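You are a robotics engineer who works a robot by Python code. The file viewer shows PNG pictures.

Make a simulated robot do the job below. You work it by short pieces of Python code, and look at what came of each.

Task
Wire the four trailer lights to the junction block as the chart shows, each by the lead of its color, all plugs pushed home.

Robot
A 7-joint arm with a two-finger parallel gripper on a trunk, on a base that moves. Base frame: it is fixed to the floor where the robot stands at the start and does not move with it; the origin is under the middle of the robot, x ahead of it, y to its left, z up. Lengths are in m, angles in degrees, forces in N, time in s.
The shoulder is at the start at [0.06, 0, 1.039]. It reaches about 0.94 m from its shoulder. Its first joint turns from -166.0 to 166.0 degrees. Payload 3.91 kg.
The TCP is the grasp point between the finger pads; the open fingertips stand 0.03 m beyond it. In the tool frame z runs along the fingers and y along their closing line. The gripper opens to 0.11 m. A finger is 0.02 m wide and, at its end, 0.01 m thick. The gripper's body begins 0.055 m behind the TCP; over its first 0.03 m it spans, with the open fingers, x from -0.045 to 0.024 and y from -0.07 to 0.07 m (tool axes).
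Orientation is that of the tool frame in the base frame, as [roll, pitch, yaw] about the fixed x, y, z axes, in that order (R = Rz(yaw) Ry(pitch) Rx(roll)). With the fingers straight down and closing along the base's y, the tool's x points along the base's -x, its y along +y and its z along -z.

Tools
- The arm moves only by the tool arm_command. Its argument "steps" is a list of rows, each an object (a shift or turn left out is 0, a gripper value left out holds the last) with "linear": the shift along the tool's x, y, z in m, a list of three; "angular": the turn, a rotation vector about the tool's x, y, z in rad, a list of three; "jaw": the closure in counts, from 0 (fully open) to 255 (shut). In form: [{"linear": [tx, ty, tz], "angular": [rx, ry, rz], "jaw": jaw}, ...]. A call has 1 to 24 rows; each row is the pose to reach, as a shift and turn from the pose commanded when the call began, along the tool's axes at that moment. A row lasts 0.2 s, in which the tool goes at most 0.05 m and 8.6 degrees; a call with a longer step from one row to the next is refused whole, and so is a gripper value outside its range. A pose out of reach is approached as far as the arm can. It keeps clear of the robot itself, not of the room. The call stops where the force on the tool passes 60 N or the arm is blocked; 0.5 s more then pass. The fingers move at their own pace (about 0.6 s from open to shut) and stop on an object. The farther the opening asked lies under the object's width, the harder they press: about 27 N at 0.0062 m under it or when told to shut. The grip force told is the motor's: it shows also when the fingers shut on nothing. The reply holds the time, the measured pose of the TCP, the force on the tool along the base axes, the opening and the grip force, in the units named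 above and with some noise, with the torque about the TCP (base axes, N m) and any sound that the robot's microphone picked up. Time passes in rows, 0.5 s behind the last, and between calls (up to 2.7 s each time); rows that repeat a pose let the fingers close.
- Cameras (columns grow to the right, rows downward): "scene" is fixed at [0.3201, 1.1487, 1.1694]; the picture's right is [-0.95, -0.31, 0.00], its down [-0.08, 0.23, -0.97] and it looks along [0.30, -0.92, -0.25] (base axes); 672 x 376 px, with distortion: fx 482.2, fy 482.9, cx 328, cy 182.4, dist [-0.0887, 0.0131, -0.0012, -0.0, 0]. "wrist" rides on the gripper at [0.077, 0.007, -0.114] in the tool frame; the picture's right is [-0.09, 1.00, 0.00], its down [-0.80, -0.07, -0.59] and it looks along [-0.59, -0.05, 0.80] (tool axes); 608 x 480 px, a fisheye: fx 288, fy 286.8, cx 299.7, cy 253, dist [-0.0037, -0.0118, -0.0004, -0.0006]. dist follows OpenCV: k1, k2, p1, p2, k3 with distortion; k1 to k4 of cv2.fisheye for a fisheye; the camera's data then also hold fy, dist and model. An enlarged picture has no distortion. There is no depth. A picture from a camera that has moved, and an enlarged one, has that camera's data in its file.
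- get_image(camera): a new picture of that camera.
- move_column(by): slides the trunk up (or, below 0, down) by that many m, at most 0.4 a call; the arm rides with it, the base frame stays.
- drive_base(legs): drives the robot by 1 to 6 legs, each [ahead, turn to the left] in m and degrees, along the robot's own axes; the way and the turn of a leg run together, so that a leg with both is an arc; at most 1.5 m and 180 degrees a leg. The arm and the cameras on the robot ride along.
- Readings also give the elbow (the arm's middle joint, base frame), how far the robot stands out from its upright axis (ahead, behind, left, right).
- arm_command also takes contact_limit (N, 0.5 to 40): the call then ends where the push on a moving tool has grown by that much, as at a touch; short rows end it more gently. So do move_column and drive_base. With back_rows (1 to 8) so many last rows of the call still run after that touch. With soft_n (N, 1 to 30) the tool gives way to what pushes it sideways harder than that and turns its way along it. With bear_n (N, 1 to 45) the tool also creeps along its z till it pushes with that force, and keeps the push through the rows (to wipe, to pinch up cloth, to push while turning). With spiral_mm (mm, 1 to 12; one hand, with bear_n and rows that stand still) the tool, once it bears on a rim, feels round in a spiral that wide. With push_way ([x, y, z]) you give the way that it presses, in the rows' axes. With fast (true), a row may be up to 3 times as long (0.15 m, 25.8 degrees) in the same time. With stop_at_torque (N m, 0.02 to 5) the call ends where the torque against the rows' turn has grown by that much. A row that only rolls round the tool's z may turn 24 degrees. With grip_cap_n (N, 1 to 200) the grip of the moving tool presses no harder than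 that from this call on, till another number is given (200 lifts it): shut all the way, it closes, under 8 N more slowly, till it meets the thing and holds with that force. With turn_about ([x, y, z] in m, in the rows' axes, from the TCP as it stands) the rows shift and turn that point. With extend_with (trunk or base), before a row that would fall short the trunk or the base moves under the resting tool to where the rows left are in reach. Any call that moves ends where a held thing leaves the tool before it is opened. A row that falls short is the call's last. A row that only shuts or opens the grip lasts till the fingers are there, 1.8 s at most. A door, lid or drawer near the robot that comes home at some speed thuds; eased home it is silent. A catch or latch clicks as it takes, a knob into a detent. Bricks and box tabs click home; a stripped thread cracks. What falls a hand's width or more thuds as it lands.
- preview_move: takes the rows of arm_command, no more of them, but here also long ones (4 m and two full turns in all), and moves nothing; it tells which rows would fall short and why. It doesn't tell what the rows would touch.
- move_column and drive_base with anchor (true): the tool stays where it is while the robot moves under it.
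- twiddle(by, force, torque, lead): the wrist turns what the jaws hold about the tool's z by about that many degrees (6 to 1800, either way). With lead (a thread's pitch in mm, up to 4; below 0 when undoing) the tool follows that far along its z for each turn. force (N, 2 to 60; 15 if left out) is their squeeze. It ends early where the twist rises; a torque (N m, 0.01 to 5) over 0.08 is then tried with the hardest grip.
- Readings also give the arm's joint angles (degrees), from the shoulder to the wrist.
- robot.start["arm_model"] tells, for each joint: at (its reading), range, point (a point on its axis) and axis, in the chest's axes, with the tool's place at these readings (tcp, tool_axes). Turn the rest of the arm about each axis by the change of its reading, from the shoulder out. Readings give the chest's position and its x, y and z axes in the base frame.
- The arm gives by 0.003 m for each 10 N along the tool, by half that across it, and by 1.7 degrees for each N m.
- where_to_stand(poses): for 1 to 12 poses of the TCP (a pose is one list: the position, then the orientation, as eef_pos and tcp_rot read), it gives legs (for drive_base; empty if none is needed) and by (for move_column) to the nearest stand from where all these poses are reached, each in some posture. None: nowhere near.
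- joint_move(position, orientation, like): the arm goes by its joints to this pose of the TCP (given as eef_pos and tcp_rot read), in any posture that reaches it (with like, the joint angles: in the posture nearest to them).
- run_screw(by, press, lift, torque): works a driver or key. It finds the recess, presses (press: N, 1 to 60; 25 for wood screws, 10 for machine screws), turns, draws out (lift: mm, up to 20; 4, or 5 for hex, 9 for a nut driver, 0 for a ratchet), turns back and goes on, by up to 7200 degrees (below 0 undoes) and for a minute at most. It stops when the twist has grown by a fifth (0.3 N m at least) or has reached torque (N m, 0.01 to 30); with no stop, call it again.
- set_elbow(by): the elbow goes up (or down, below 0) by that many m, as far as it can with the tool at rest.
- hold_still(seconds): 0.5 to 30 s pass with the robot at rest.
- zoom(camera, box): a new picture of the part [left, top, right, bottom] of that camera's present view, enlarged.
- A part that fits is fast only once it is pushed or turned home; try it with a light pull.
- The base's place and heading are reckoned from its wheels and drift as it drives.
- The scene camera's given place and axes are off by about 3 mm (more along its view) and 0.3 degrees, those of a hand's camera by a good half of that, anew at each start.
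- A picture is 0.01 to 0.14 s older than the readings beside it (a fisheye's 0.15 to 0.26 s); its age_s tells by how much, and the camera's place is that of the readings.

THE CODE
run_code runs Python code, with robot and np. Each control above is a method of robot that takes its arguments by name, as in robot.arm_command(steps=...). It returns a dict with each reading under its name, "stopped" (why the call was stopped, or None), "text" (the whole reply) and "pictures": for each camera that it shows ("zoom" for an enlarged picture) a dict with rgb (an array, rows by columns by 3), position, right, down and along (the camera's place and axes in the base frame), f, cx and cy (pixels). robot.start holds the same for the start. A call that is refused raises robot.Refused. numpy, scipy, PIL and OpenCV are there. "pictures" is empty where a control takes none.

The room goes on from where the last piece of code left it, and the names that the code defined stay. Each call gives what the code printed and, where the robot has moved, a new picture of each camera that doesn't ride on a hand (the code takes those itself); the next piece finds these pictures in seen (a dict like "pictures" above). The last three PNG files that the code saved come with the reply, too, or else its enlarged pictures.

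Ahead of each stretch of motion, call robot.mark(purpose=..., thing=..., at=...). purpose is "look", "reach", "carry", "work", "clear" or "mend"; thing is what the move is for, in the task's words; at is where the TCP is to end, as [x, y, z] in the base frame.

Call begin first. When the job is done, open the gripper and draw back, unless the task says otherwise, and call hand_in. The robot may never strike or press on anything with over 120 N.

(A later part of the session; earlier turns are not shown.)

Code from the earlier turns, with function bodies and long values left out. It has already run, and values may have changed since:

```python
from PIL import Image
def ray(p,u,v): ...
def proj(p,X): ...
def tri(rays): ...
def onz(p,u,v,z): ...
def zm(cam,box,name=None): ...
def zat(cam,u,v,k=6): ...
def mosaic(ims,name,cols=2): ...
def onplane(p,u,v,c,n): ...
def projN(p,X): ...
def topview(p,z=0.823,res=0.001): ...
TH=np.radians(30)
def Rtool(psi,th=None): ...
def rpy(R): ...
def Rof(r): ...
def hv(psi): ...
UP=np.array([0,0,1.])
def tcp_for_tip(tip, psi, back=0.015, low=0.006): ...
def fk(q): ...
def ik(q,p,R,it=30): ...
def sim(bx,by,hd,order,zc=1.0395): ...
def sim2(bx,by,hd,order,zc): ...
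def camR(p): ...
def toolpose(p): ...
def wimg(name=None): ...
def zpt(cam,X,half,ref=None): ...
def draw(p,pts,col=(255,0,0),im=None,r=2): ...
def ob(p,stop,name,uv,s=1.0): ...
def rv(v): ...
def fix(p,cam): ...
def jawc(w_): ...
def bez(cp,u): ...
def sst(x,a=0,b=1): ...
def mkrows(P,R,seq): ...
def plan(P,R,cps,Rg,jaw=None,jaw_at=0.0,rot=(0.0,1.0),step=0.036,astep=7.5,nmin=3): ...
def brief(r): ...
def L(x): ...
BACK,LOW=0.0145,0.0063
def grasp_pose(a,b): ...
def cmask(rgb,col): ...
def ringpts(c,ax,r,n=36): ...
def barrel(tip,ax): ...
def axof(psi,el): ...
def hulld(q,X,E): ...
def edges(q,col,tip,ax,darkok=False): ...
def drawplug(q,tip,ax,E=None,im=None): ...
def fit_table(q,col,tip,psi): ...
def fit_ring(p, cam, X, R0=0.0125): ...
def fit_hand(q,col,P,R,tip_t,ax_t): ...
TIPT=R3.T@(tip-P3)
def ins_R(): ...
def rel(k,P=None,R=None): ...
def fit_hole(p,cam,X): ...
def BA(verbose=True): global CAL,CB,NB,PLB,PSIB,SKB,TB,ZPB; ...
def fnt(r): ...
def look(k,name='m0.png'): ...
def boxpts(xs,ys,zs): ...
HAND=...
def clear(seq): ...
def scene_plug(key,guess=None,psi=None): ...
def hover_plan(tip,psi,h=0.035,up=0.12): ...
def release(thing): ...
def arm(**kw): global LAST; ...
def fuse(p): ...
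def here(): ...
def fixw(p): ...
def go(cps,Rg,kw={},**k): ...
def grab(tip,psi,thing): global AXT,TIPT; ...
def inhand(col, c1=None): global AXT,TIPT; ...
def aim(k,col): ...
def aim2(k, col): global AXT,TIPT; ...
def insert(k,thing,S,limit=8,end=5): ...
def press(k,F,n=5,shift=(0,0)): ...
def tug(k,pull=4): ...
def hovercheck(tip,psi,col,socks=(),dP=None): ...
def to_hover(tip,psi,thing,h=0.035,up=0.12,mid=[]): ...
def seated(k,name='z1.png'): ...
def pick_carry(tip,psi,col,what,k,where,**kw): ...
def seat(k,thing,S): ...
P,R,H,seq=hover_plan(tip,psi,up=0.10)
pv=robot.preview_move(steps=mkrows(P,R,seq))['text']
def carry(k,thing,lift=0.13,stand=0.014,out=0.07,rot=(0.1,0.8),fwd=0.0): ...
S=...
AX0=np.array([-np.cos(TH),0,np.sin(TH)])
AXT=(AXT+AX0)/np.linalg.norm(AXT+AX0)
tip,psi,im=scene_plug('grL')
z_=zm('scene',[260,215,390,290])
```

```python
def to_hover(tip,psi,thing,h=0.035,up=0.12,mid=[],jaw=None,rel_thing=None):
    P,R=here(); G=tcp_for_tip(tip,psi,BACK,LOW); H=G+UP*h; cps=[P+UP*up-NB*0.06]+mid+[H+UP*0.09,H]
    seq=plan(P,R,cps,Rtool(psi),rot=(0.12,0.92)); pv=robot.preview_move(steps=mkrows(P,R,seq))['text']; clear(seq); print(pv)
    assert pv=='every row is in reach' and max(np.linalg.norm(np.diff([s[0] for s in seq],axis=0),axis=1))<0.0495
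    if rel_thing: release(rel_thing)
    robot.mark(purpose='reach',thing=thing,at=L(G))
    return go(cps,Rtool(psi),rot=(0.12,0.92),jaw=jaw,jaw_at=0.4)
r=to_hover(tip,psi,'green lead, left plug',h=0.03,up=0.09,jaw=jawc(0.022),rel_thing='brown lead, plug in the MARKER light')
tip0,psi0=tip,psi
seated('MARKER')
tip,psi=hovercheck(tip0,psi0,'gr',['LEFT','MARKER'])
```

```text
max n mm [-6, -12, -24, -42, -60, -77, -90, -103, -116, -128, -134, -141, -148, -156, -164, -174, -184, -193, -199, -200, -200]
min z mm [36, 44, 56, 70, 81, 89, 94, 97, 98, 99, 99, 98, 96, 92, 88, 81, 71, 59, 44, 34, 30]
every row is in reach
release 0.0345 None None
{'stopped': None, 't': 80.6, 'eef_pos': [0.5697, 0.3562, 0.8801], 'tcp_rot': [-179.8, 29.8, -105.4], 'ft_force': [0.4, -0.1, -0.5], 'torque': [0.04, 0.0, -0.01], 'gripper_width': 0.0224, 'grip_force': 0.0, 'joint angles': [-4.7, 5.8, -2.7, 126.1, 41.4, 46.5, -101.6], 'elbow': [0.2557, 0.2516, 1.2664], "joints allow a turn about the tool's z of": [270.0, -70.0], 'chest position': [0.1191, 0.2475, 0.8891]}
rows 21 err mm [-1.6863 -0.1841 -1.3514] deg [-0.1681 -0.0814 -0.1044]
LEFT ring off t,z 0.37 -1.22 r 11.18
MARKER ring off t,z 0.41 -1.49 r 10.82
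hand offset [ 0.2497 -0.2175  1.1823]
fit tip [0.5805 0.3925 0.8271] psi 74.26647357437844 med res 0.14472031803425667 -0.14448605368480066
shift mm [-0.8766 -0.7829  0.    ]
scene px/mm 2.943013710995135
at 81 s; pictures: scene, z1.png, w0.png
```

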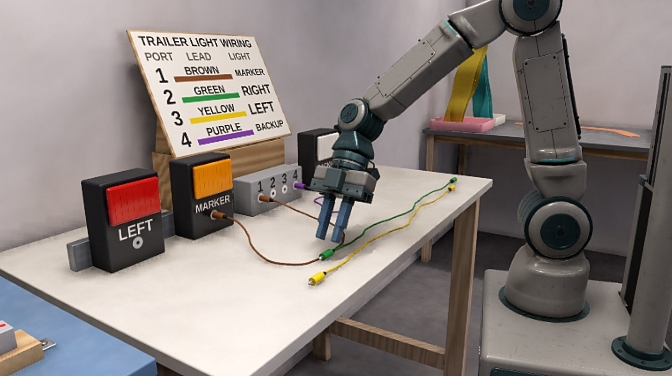

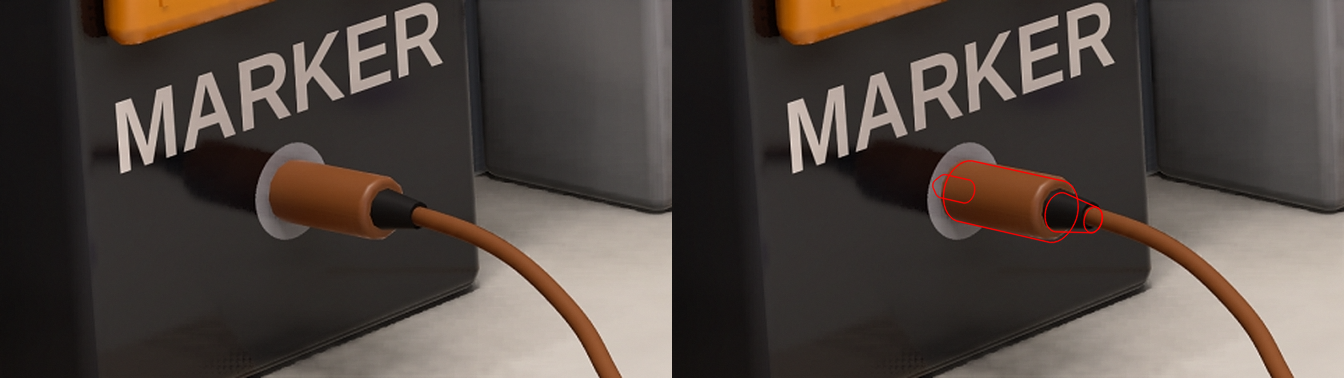

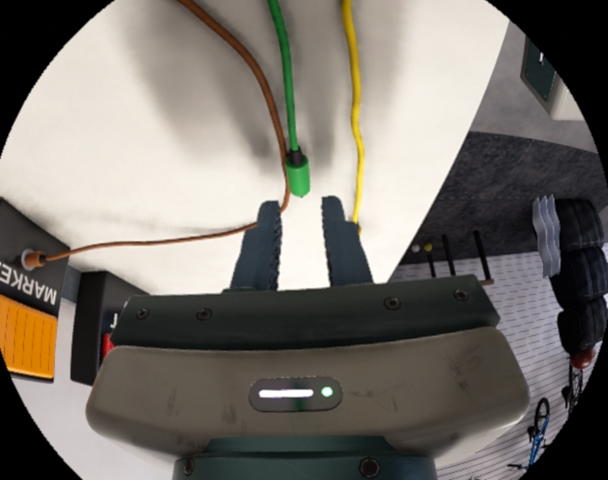

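View /workdir/runs/start0/m0.png

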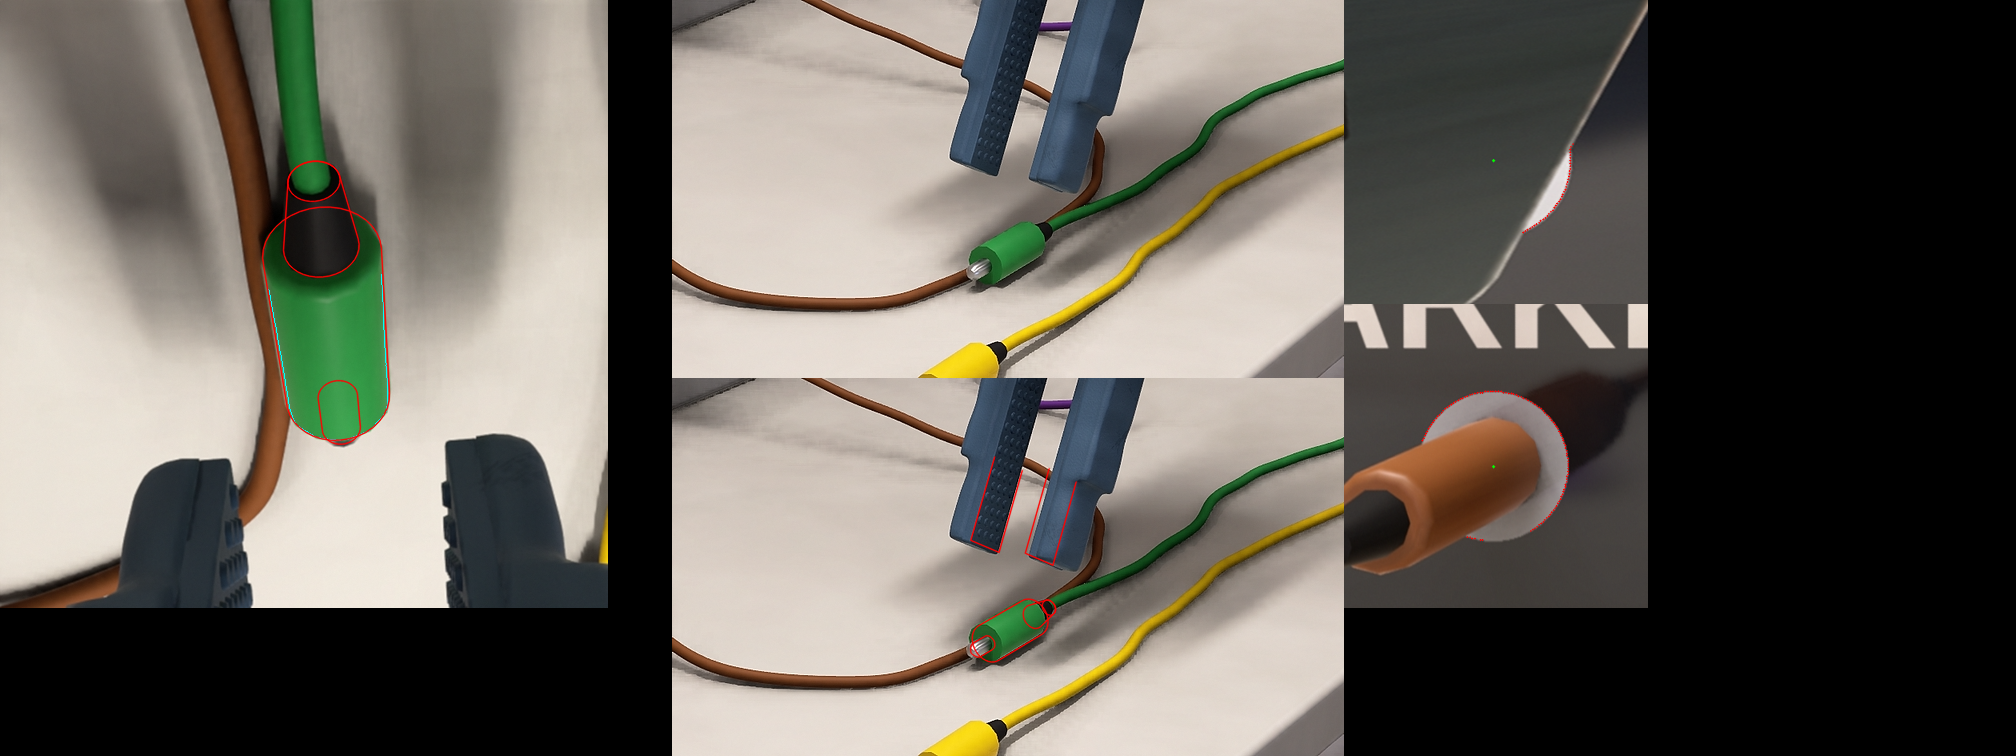

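```python
q=fixw(wimg()); lat=np.cross(UP,hv(psi))
for uv in [(356,120),(359,150),(361,175),(359,200),(284,160),(286,180)]:
    X=onz(q,*uv,0.821)-tip; print(uv,round(X@hv(psi)*1000,1),round(X@lat*1000,1))
G=tcp_for_tip(tip,psi,BACK,LOW); RG=Rtool(psi); G2=G+lat*0.0155
robot.mark(purpose='reach',thing='green lead, left plug',at=L(G2))
P,R=here(); up=UP*0.0048
seq=[(G+UP*0.022,RG,None),(G+UP*0.011,RG,None),(G+up+lat*0.001,RG,None),(G+up+lat*0.005,RG,jawc(0.018)),(G+up+lat*0.010,RG,None),(G+up+lat*0.014,RG,None),(G2+up,RG,None)]
r=arm(steps=mkrows(P,R,seq)); brief(r); print((here()[0]-G2-up)*1000)
tip0,psi0=tip+lat*0.0135,psi; tip0[2]=ZPB
tip,psi=hovercheck(tip0,psi0,'gr',['MARKER'])
```

```text
(356, 120) -61.7 33.3
(359, 150) -37.8 37.0
(361, 175) -13.4 40.8
(359, 200) 16.8 42.6
(284, 160) -32.7 -7.9
(286, 180) -12.8 -8.9
{'stopped': None, 't': 82.5, 'eef_pos': [0.556, 0.361, 0.8556], 'tcp_rot': [-179.9, 29.7, -105.4], 'ft_force': [0.0, 0.1, -1.2], 'torque': [0.02, 0.03, -0.02], 'gripper_width': 0.0185, 'grip_force': 0.0, 'joint angles': [-4.6, 6.6, -1.9, 130.3, 44.9, 42.5, -105.8], 'elbow': [0.2612, 0.2533, 1.264], "joints allow a turn about the tool's z of": [280.0, -60.0], 'chest position': [0.1192, 0.2475, 0.8891]}
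[0.704  0.2595 0.2198]
MARKER ring off t,z 0.86 -0.57 r 10.83
hand offset [ 0.2146 -0.6252  0.4249]
fit tip [0.5648 0.3965 0.8271] psi 80.44249026756599 med res 0.08973005269464253 -0.06978254096329062
shift mm [-2.4702  0.1475  0.    ]
scene px/mm 2.9378133104815762
at 83 s; pictures: scene, w0.png
```

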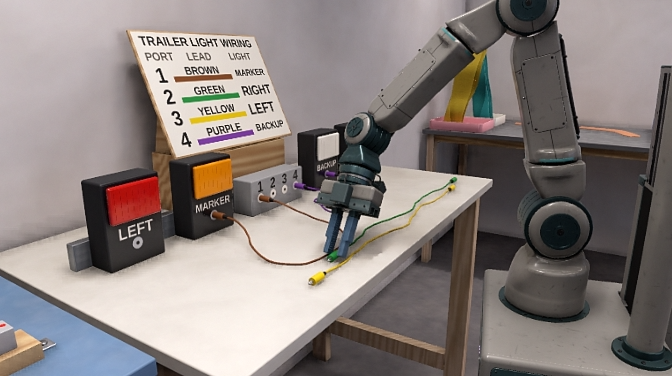

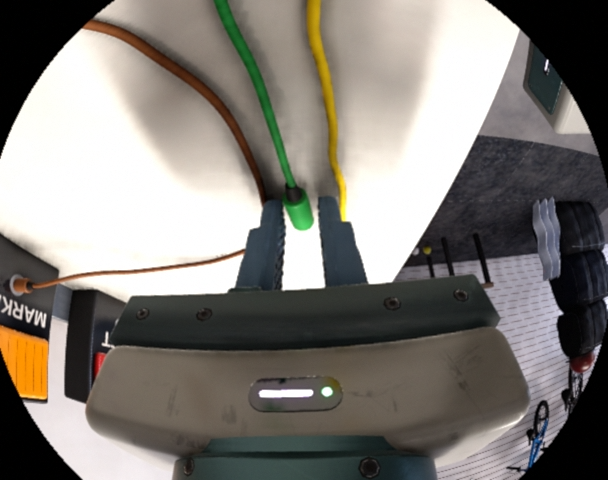

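View /workdir/runs/start0/m0.png

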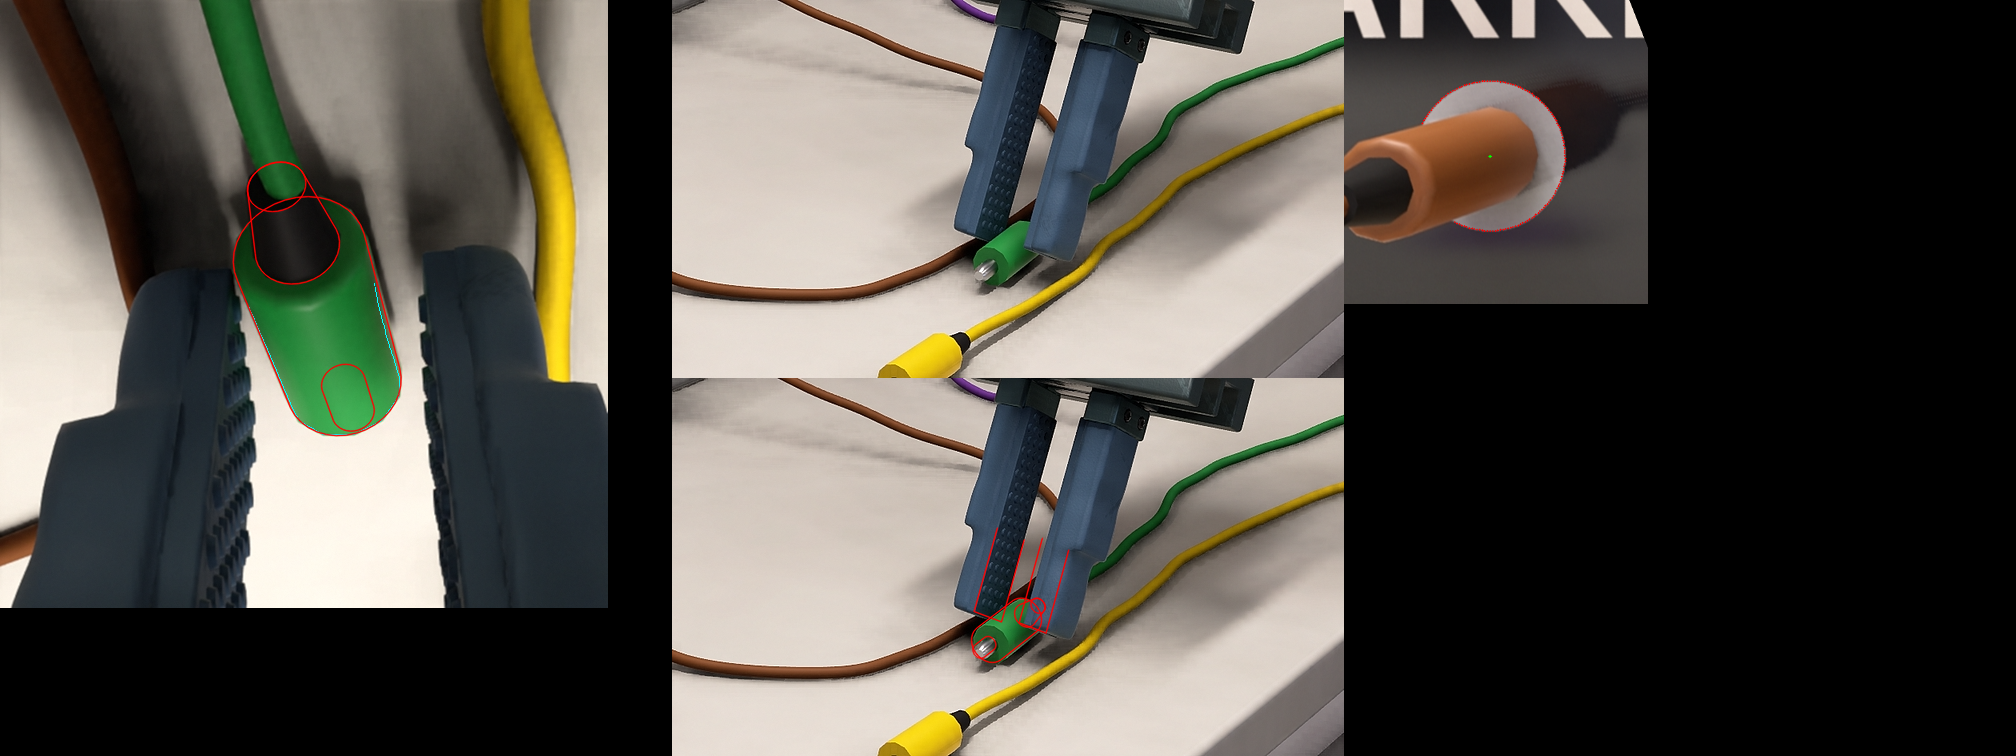

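```python
cen=tip-hv(psi)*0.027; psg=np.radians(78.5); tipg=cen+hv(psg)*0.027
G=tcp_for_tip(tipg,psg,BACK,LOW); RG=Rtool(psg); P,R=here()
seq=[((P+G)/2+UP*0.0015,RG,jawc(0.0152)),(G,RG,None),(G,RG,255)]
r=arm(steps=mkrows(P,R,seq)); brief(r)
P2,R2=here(); print((P2-G)*1000)
TIPT=R2.T@(tipg-(P2+G)/2); AXT=R2.T@hv(psg); TIPT[1]=0; AXT[1]=0
im=inhand('gr'); c2=zpt('scene',cen+UP*0.005,40)
mosaic([im,c2['rgb']],'z0.png')
```

```text
{'stopped': None, 't': 83.7, 'eef_pos': [0.5576, 0.3594, 0.8512], 'tcp_rot': [-179.8, 30.3, -101.5], 'ft_force': [-0.7, -0.5, 0.1], 'torque': [0.0, -0.01, 0.0], 'gripper_width': 0.0125, 'grip_force': 26.6, 'joint angles': [-3.9, 8.1, -1.8, 129.2, 44.8, 44.4, -109.9], 'elbow': [0.2699, 0.2506, 1.2577], "joints allow a turn about the tool's z of": [280.0, -60.0], 'chest position': [0.1192, 0.2475, 0.8891]}
[ 0.2465  0.3574 -0.2597]
in-hand change mm [-0.1018  0.0831  0.8908] pitch -0.06886951625258893 n 271 res 0.08867063973037143
TIPT [-0.0205  0.0001  0.0412] AXT [-0.8645  0.      0.5027]
at 84 s; pictures: scene, z0.png
```

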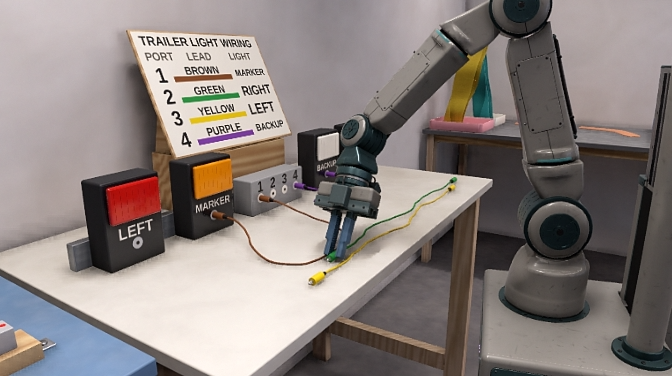

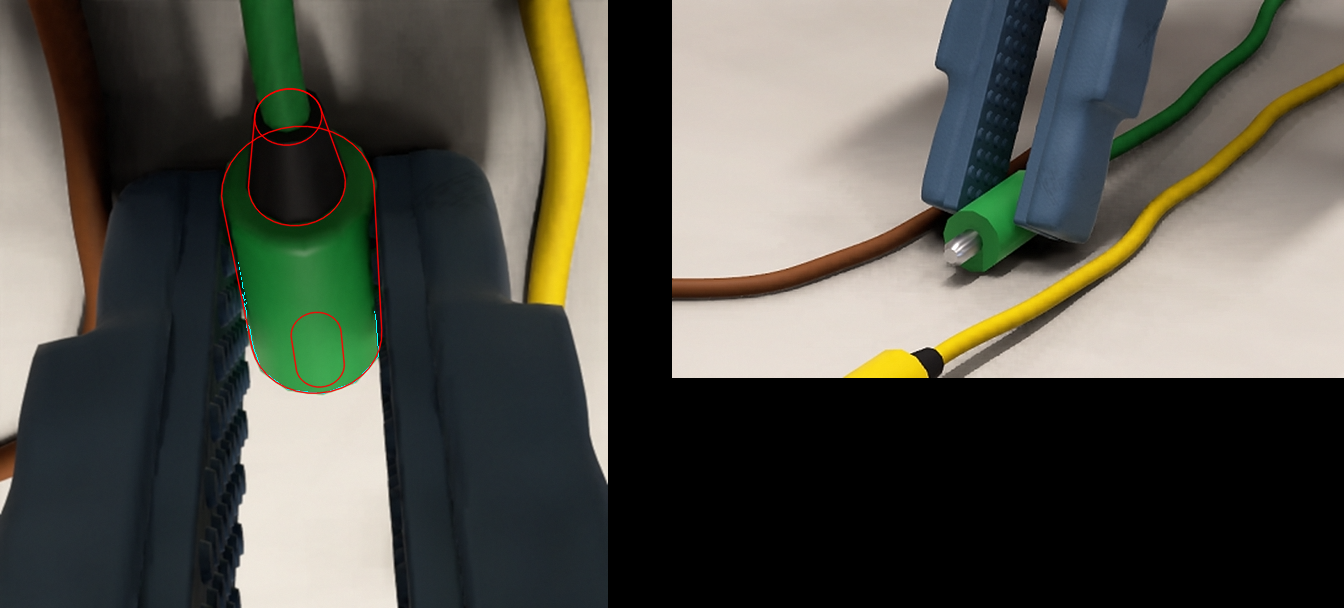

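```python
r=carry('2','green lead, plug to port 2',lift=0.13,out=0.05,fwd=0.03,rot=(0.12,0.8)); wimg('w0.png'); S=aim2('2','gr')
```

```text
nearest to faces -0.02874070317488996 every row is in reach
{'stopped': None, 't': 88.8, 'eef_pos': [0.7405, 0.137, 0.8845], 'tcp_rot': [179.9, 30.3, 165.9], 'ft_force': [0.4, -0.6, -0.4], 'torque': [0.01, 0.03, 0.02], 'gripper_width': 0.0125, 'grip_force': 26.8, 'joint angles': [-7.7, 20.4, -21.8, 106.4, 14.6, 24.8, -8.8], 'elbow': [0.3464, 0.2523, 1.2305], "joints allow a turn about the tool's z of": [220.0, -230.0], 'chest position': [0.1192, 0.2473, 0.8886]}
rows 23 err mm [ 0.1231  0.0873 -1.0143] deg [ 0.0436 -0.1885  0.4362]
scene hole off [ 0.0345  0.135  -0.2373] in-hand change [ 0.2438  0.0591 -0.4355] 0.22428501837943185 hand offset n,t,z [-0.0412  0.181   1.2459] n 165 133
TIPT [-0.0203  0.0001  0.0408] [-0.8625  0.      0.5061]
tip rel. socket n,t,z mm [-14.3    0.68   0.51] axis yaw,el [ 0.44 -0.05]
at 89 s; pictures: scene, w0.png, m0.png
```

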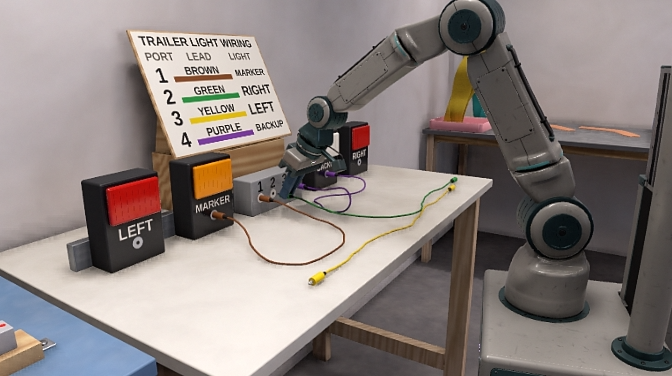

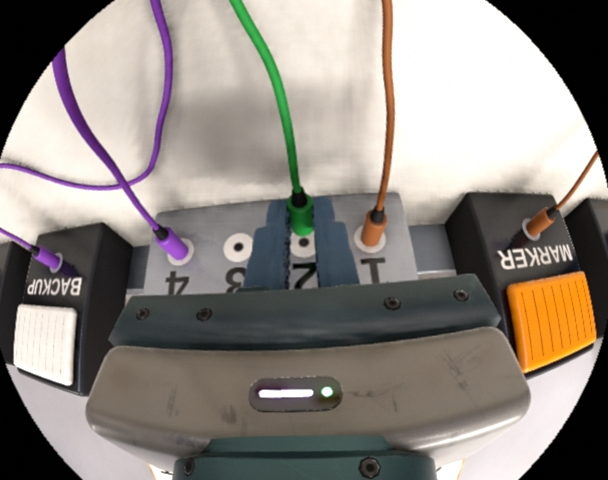

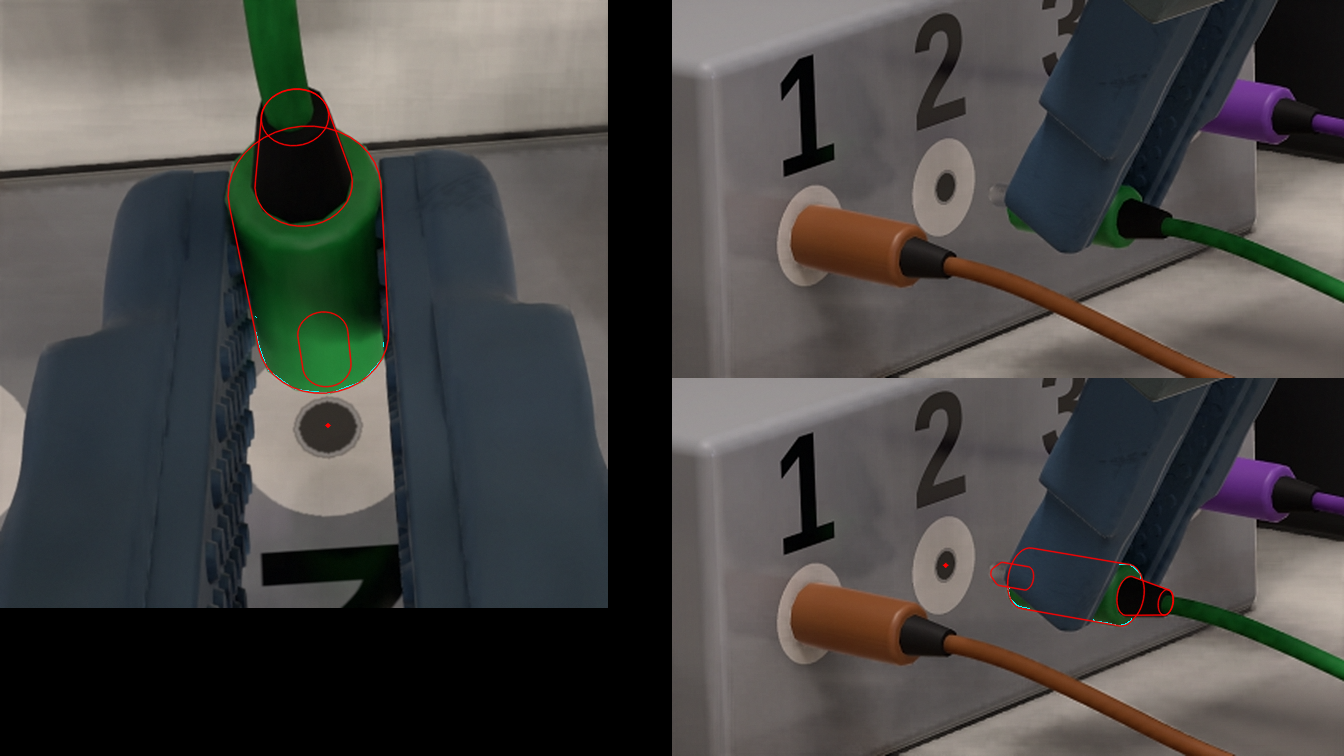

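```python
r=seat('2','green lead, plug into port 2',S)
c1,c2=look('2')
tip,psi,im=scene_plug('grR'); print(PLB['grR'])
z_=zm('scene',[365,165,480,230]); mosaic([im,z_['rgb']],'z0.png')
def top(): Image.fromarray(topview(fix(robot.get_image(camera='scene')['pictures']['scene'],'scene'),0.822)).save('z1.png')
top()
```

```text
{'stopped': None, 't': 90.3, 'eef_pos': [0.756, 0.1335, 0.8851], 'tcp_rot': [179.9, 30.1, 165.4], 'ft_force': [-4.5, 0.3, -0.2], 'torque': [0.02, 0.11, -0.01], 'gripper_width': 0.0125, 'grip_force': 27.5, 'joint angles': [-6.9, 22.8, -21.6, 102.6, 15.0, 26.5, -8.4], 'elbow': [0.361, 0.2544, 1.2232], "joints allow a turn about the tool's z of": [220.0, -230.0], 'chest position': [0.1189, 0.2475, 0.8886]}
F n,t,z [-4.4 -0.8 -0.2]
tip rel. socket n,t,z mm [ 1.56  0.13 -0.08] axis yaw,el [-0.16 -0.25]
{'stopped': None, 't': 91.8, 'eef_pos': [0.764, 0.1309, 0.8855], 'tcp_rot': [179.9, 29.4, 165.5], 'ft_force': [-16.8, 2.1, 1.1], 'mean force': [-11.31, 2.64, 1.44], 'torque': [0.07, 0.37, -0.01], 'gripper_width': 0.0125, 'grip_force': 27.0, 'joint angles': [-6.4, 24.2, -21.4, 100.4, 15.2, 28.2, -8.4], 'elbow': [0.3675, 0.2551, 1.2239], "joints allow a turn about the tool's z of": [220.0, -220.0], 'chest position': [0.1194, 0.2487, 0.889], 'heard': 'snap'}
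F n,t,z [-16.8  -2.1   1.1]
tip rel. socket n,t,z mm [ 9.42 -0.09  0.56] axis yaw,el [-0.33 -0.98]
{'stopped': None, 't': 92.7, 'eef_pos': [0.7641, 0.1313, 0.8844], 'tcp_rot': [179.9, 30.6, 165.4], 'ft_force': [4.8, -0.4, -0.3], 'torque': [-0.04, -0.16, 0.01], 'gripper_width': 0.0125, 'grip_force': 26.7, 'joint angles': [-6.5, 23.4, -21.2, 102.0, 15.3, 26.0, -8.6], 'elbow': [0.3632, 0.2523, 1.2221], "joints allow a turn about the tool's z of": [220.0, -220.0], 'chest position': [0.1205, 0.247, 0.8887]}
drawn 9.478260869565219 F n,t,z [ 4.7  0.8 -0.3]
tip rel. socket n,t,z mm [ 9.33 -0.29 -0.05] axis yaw,el [-0.19  0.29]
fit tip [ 0.3835 -0.3021  0.8271] psi -106.91688862066925 med res 0.08522455369784462 -0.016175497217394964
(array([ 0.385 , -0.2989,  0.8271]), array([ 0.3976, -0.2533,  0.8271]))
at 93 s; pictures: scene, m0.png, z0.png, z1.png
```

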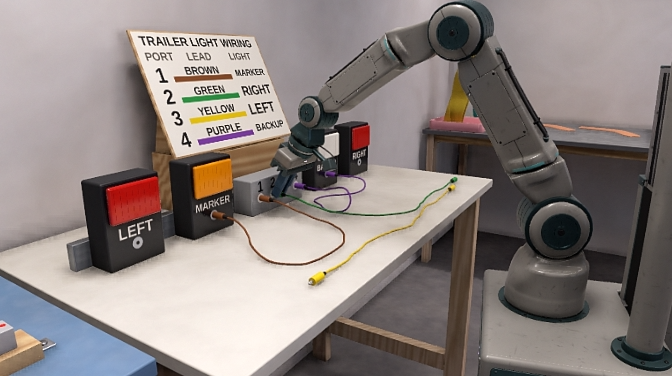

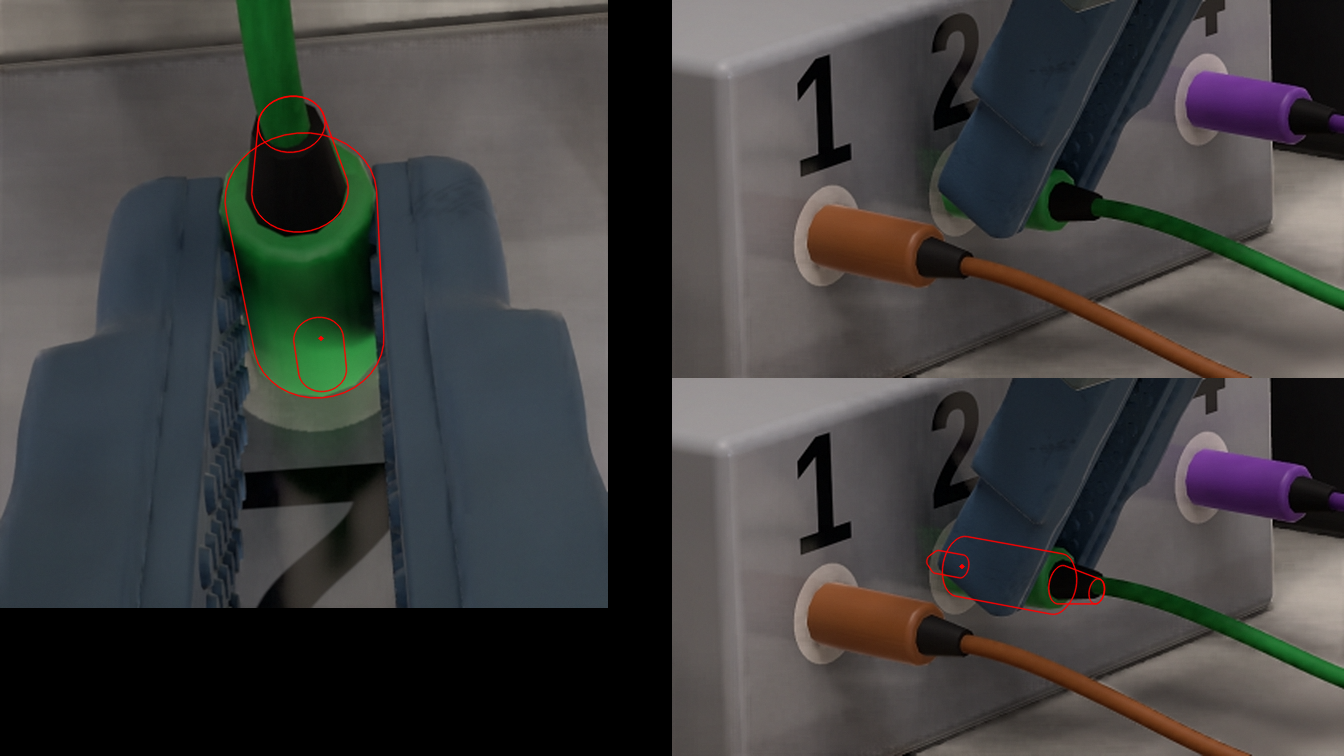

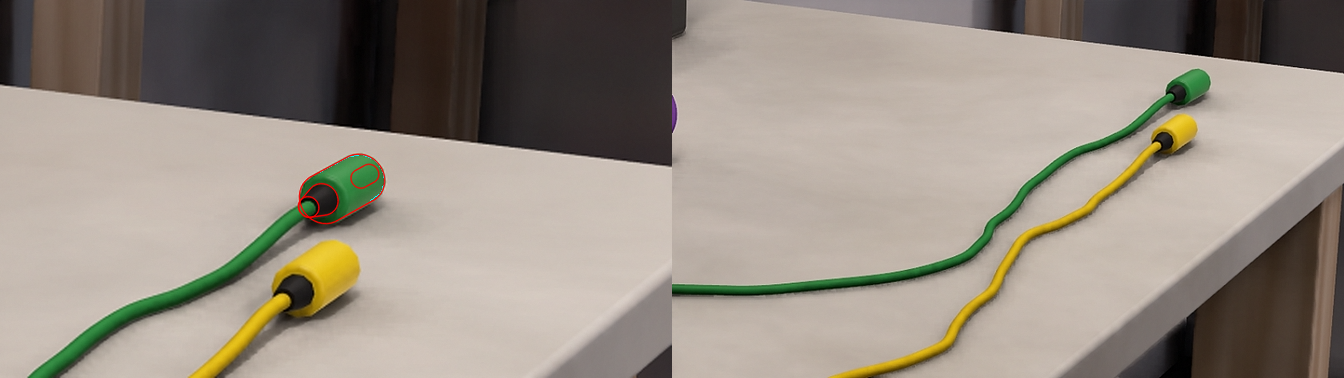

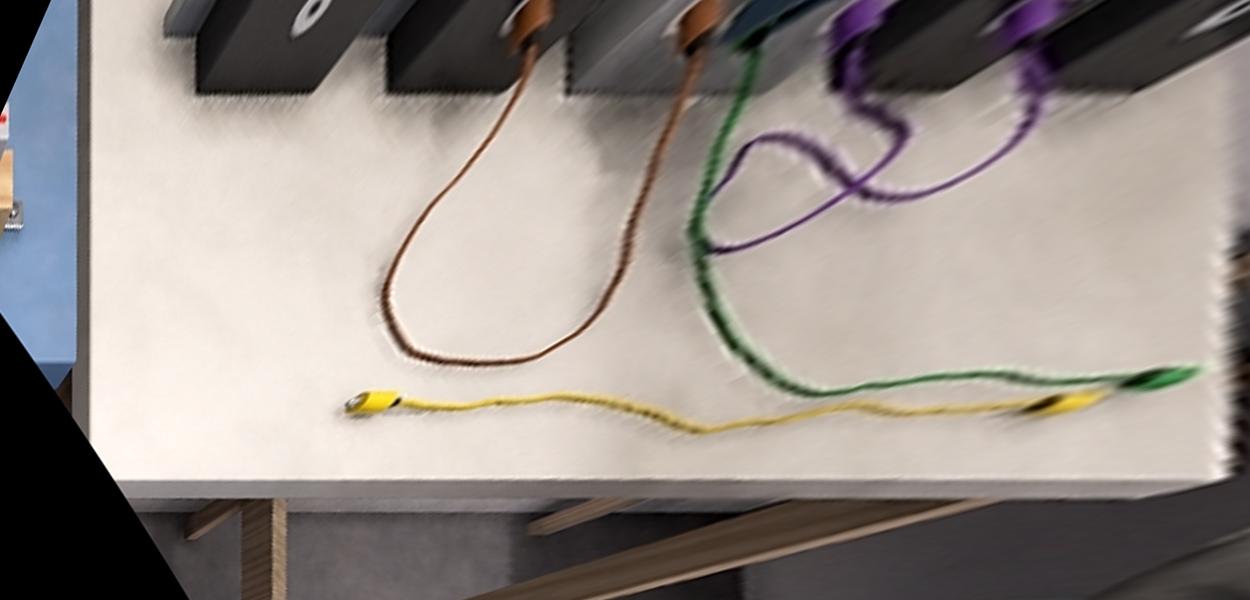

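```python
r=to_hover(tip,psi,'green lead, right plug',up=0.11,rel_thing='green lead, plug in port 2')
tip0,psi0=tip,psi
seated('2')
tip,psi=hovercheck(tip0,psi0,'gr',['RIGHT'])
```

```text
max n mm [-6, -12, -22, -36, -51, -66, -81, -94, -106, -118, -130, -138, -144, -151, -158, -166, -175, -185, -195, -203, -208, -212, -214, -214]
min z mm [37, 45, 58, 72, 83, 93, 99, 104, 107, 109, 109, 109, 109, 107, 104, 101, 96, 90, 82, 73, 61, 49, 39, 35]
every row is in reach
release 0.0345 None None
{'stopped': None, 't': 98.9, 'eef_pos': [0.3918, -0.2644, 0.8897], 'tcp_rot': [-179.6, 30.0, 73.4], 'ft_force': [0.2, 0.6, 0.3], 'torque': [-0.03, 0.01, 0.02], 'gripper_width': 0.0345, 'grip_force': 0.0, 'joint angles': [22.0, 27.4, -48.6, 103.8, -0.3, 34.7, 43.4], 'elbow': [0.3511, 0.1456, 1.2146], "joints allow a turn about the tool's z of": [180.0, -250.0], 'chest position': [0.12, 0.2463, 0.8895]}
rows 24 err mm [-3.782   2.0775  3.2166] deg [0.0137 0.3679 0.0704]
RIGHT ring off t,z 0.0 0.0 r 10.8
hand offset [0. 0. 0.]
fit tip [ 0.3838 -0.2965  0.8271] psi -106.97119536058679 med res 0.07904081738997683 -0.06609930455766666
shift mm [0.337  5.6793 0.    ]
scene px/mm 2.975550355245135
at 99 s; pictures: scene, z1.png, w0.png
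```

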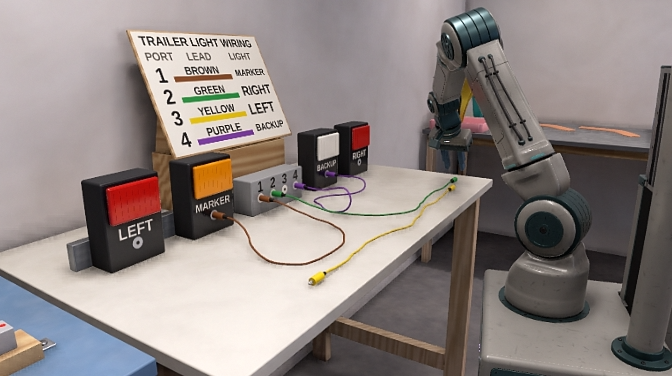

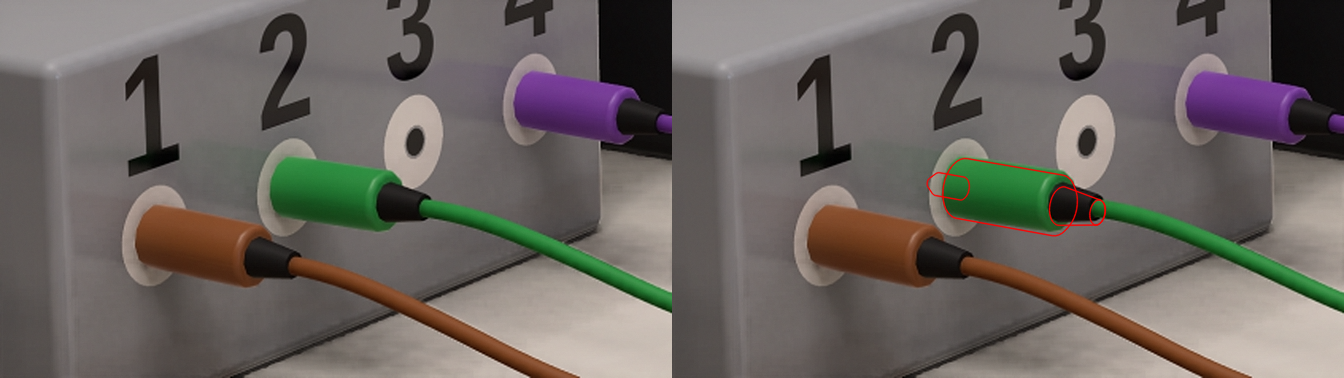

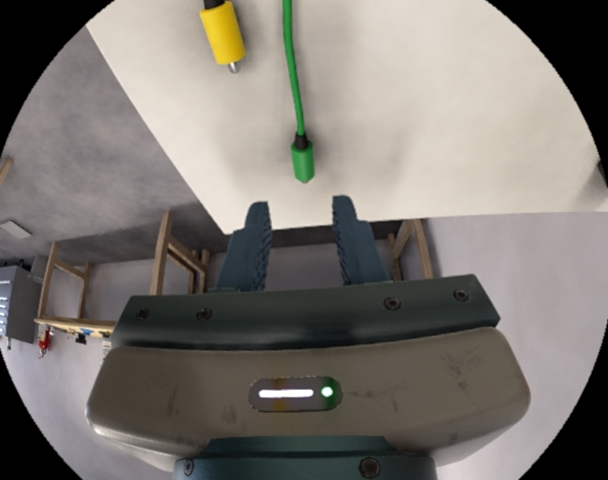

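View /workdir/runs/start0/m0.png

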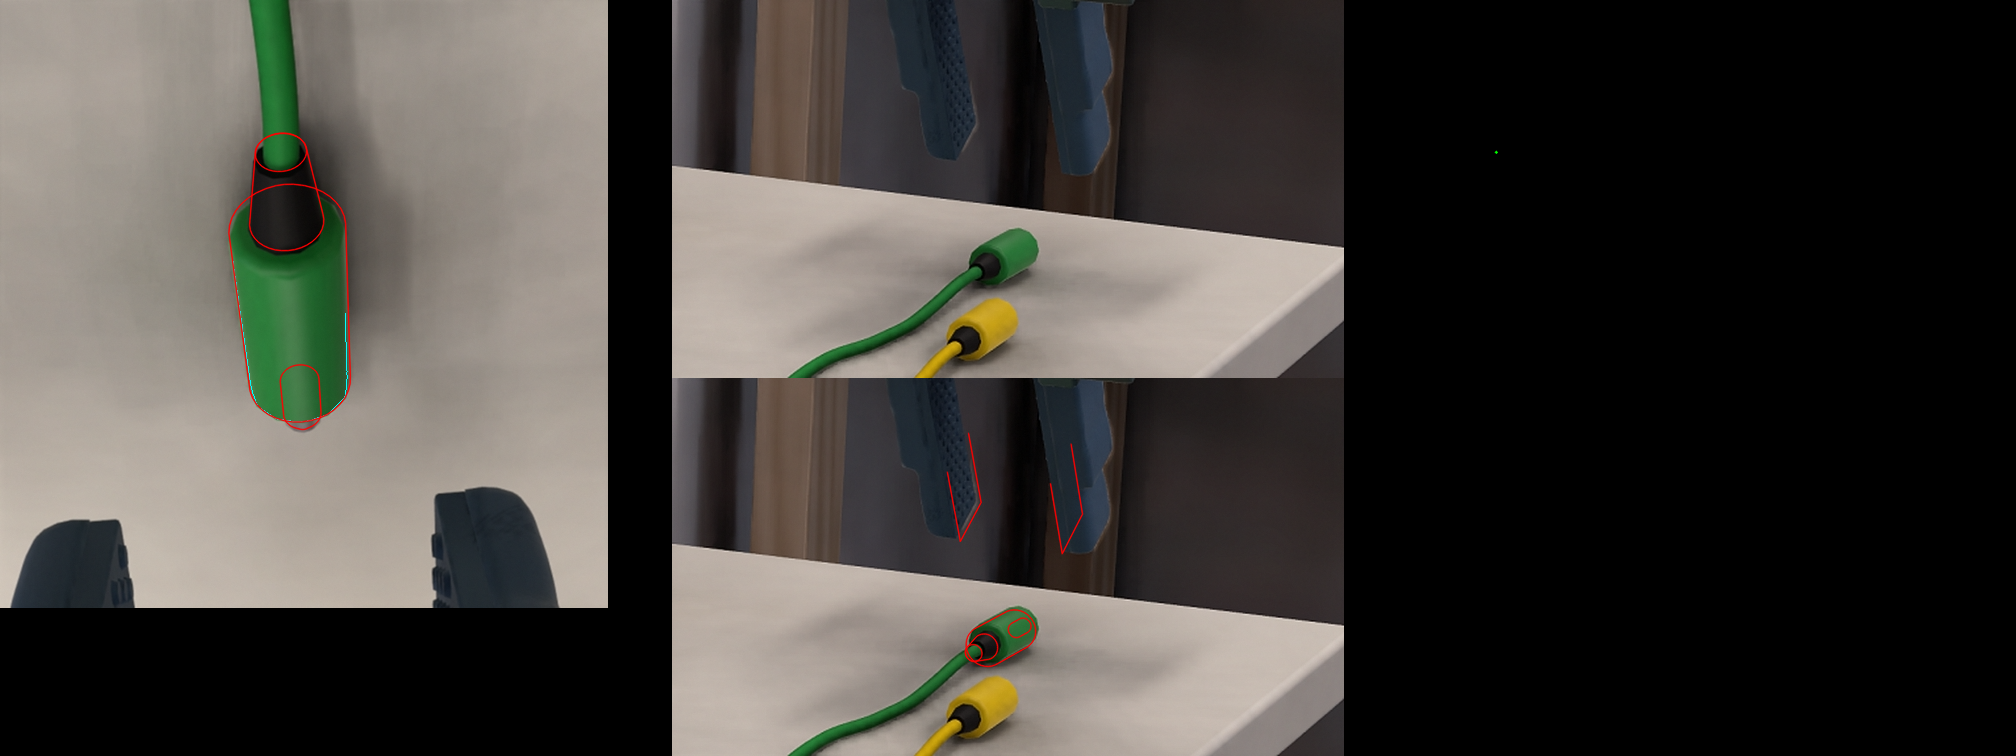

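```python
tip,psi=hovercheck(tip0,psi0,'gr',[],dP=np.array([0,0,0.001])); tip=tip+hv(psi)*0.0005
S=pick_carry(tip,psi,'gr','green lead, right plug','RIGHT','green lead, plug to the RIGHT light',lift=0.07,out=0.08,fwd=0.02,rot=(0.12,0.8))
```

```text
hand offset [0. 0. 1.]
fit tip [ 0.3834 -0.2977  0.8271] psi -106.95999869295277 med res 0.07567792845031499 -0.0668663010261869
shift mm [-0.1205  4.4499  0.    ]
scene px/mm 2.975550355245135
{'stopped': None, 't': 100.5, 'eef_pos': [0.3954, -0.2608, 0.8513], 'tcp_rot': [-179.6, 30.2, 72.9], 'ft_force': [0.8, -0.6, 1.3], 'torque': [-0.01, 0.01, 0.01], 'gripper_width': 0.0127, 'grip_force': 27.4, 'joint angles': [22.7, 30.8, -47.0, 106.3, 1.5, 29.7, 44.6], 'elbow': [0.3661, 0.1373, 1.2024], "joints allow a turn about the tool's z of": [180.0, -260.0], 'chest position': [0.1199, 0.2464, 0.8895]}
err mm [1.1884 1.1408 0.4401] deg [-0.0458  0.2678 -0.3021]
in-hand change mm [-1.8078  0.049  -0.442 ] pitch -0.23112888341777515 n 194 res 0.09586731457811408
TIPT [-0.023   0.      0.0405] AXT [-0.867   0.      0.4983]
nearest to faces -0.030397671144059866 every row is in reach
{'stopped': None, 't': 105.1, 'eef_pos': [0.6305, -0.2844, 0.8841], 'tcp_rot': [180.0, 30.2, 165.6], 'ft_force': [0.5, 0.6, -1.2], 'torque': [0.01, 0.01, 0.01], 'gripper_width': 0.0126, 'grip_force': 26.9, 'joint angles': [58.9, 40.6, 7.0, 70.9, 20.0, 46.9, -51.5], 'elbow': [0.3238, 0.0128, 1.1511], "joints allow a turn about the tool's z of": [240.0, -160.0], 'chest position': [0.1199, 0.2463, 0.8895]}
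rows 21 err mm [-1.0838 -1.1489  0.3985] deg [-0.0643 -0.2219  0.0077]
scene hole off [ 0.0276  0.1079 -0.1633] in-hand change [-0.2309 -0.0421  0.2851] -0.08117146334353997 hand offset n,t,z [ 0.9569 -0.3812  1.3411] n 191 204
TIPT [-0.0232  0.      0.0408] [-0.8677  0.      0.4971]
tip rel. socket n,t,z mm [-13.37  -1.8    1.8 ] axis yaw,el [0.01 0.31]
at 105 s; pictures: scene, z0.png, w0.png, m0.png
```

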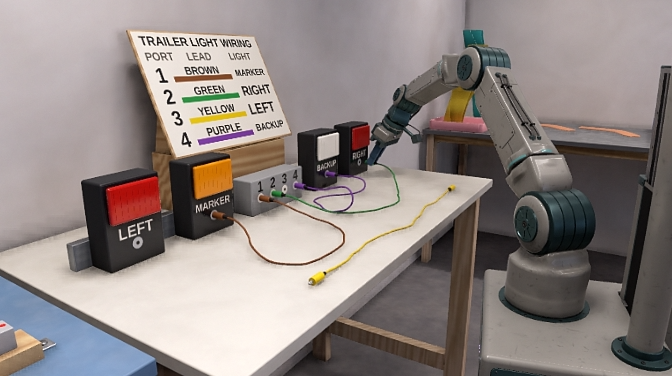

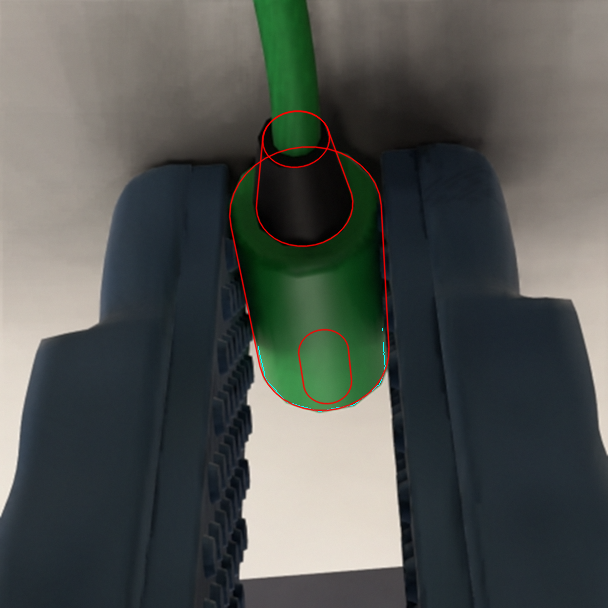

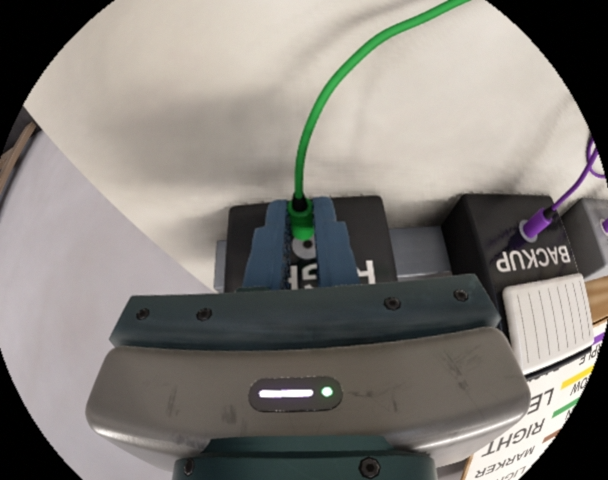

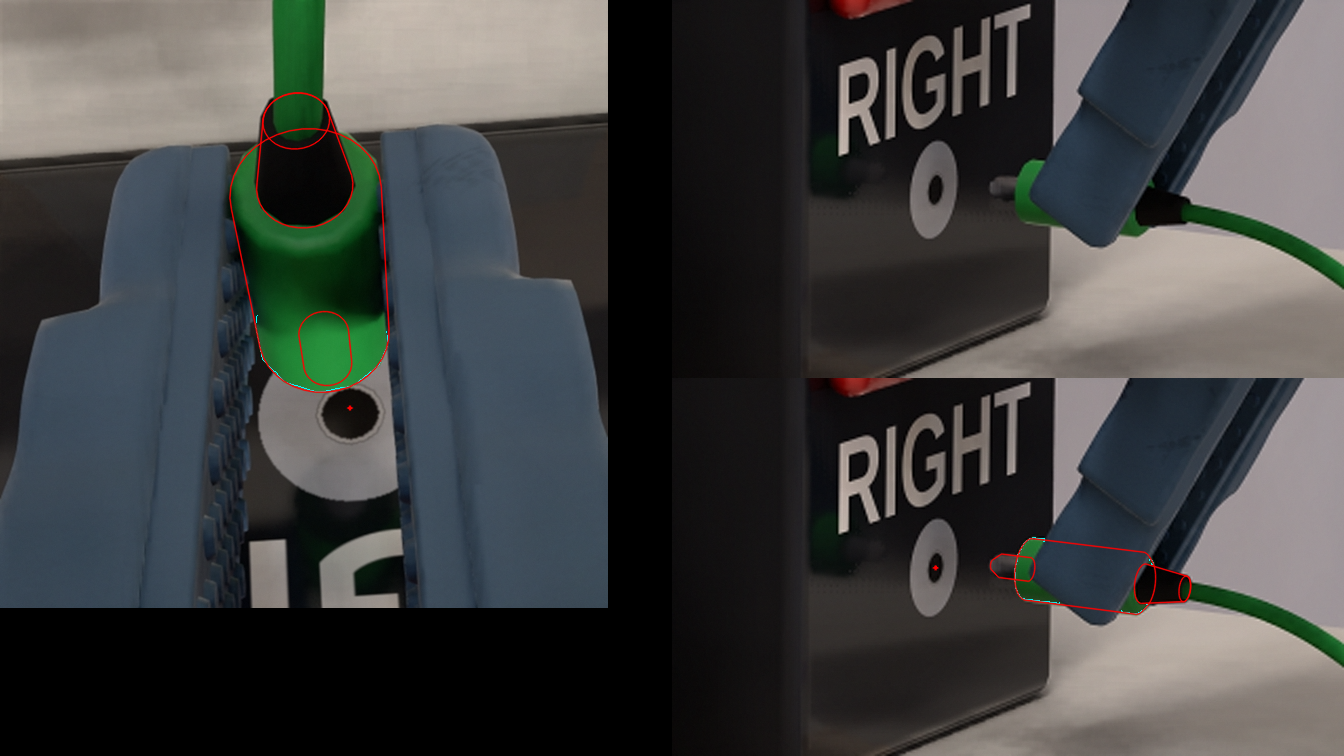

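```python
r=seat('RIGHT','green lead, plug into the RIGHT light',S+UP*0.0001)
c1,c2=look('RIGHT')
tip,psi,im=scene_plug('yeR'); print(PLB['yeR'])
z_=zm('scene',[245,160,375,235]); mosaic([im,z_['rgb']],'z0.png')
top()
```

```text
{'stopped': None, 't': 106.8, 'eef_pos': [0.6478, -0.2854, 0.882], 'tcp_rot': [179.8, 29.8, 165.7], 'ft_force': [-4.9, 3.4, 0.2], 'torque': [0.06, 0.1, 0.04], 'gripper_width': 0.0126, 'grip_force': 27.1, 'joint angles': [57.1, 42.8, 6.3, 67.0, 19.2, 48.4, -49.5], 'elbow': [0.3392, 0.0063, 1.14], "joints allow a turn about the tool's z of": [240.0, -160.0], 'chest position': [0.1194, 0.2465, 0.8895]}
F n,t,z [-5.6  2.1  0.2]
tip rel. socket n,t,z mm [ 2.51  0.61 -1.54] axis yaw,el [-0.05 -0.05]
{'stopped': None, 't': 108.2, 'eef_pos': [0.6535, -0.2875, 0.8832], 'tcp_rot': [179.8, 29.2, 165.6], 'ft_force': [-17.9, 9.0, 2.1], 'mean force': [-11.41, 5.39, 0.56], 'torque': [0.13, 0.31, 0.12], 'gripper_width': 0.0126, 'grip_force': 26.9, 'joint angles': [56.2, 44.3, 5.7, 64.0, 18.4, 50.2, -48.1], 'elbow': [0.3447, 0.0063, 1.1335], "joints allow a turn about the tool's z of": [240.0, -160.0], 'chest position': [0.1185, 0.2476, 0.889], 'heard': 'snap'}
F n,t,z [-19.6   4.3   2.1]
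tip rel. socket n,t,z mm [ 8.68  0.13 -0.95] axis yaw,el [ 0.04 -0.62]
{'stopped': None, 't': 109.1, 'eef_pos': [0.6538, -0.2882, 0.8832], 'tcp_rot': [-179.8, 30.3, 165.5], 'ft_force': [2.1, -4.6, 1.4], 'torque': [-0.13, -0.04, -0.14], 'gripper_width': 0.0126, 'grip_force': 26.8, 'joint angles': [56.7, 43.2, 6.1, 66.2, 19.1, 48.1, -48.9], 'elbow': [0.342, 0.0071, 1.1366], "joints allow a turn about the tool's z of": [240.0, -160.0], 'chest position': [0.1211, 0.2476, 0.8893]}
drawn 10.695652173913045 F n,t,z [ 3.2 -3.9  1.4]
tip rel. socket n,t,z mm [ 9.14  0.44 -0.54] axis yaw,el [-0.18  0.39]
fit tip [ 0.3841 -0.2041  0.8271] psi -105.1519923081847 med res 0.06182683497935599 0.02326003957401504
(array([ 0.3849, -0.204 ,  0.8271]), array([ 0.3965, -0.157 ,  0.8271]))
at 109 s; pictures: scene, m0.png, z0.png, z1.png
```

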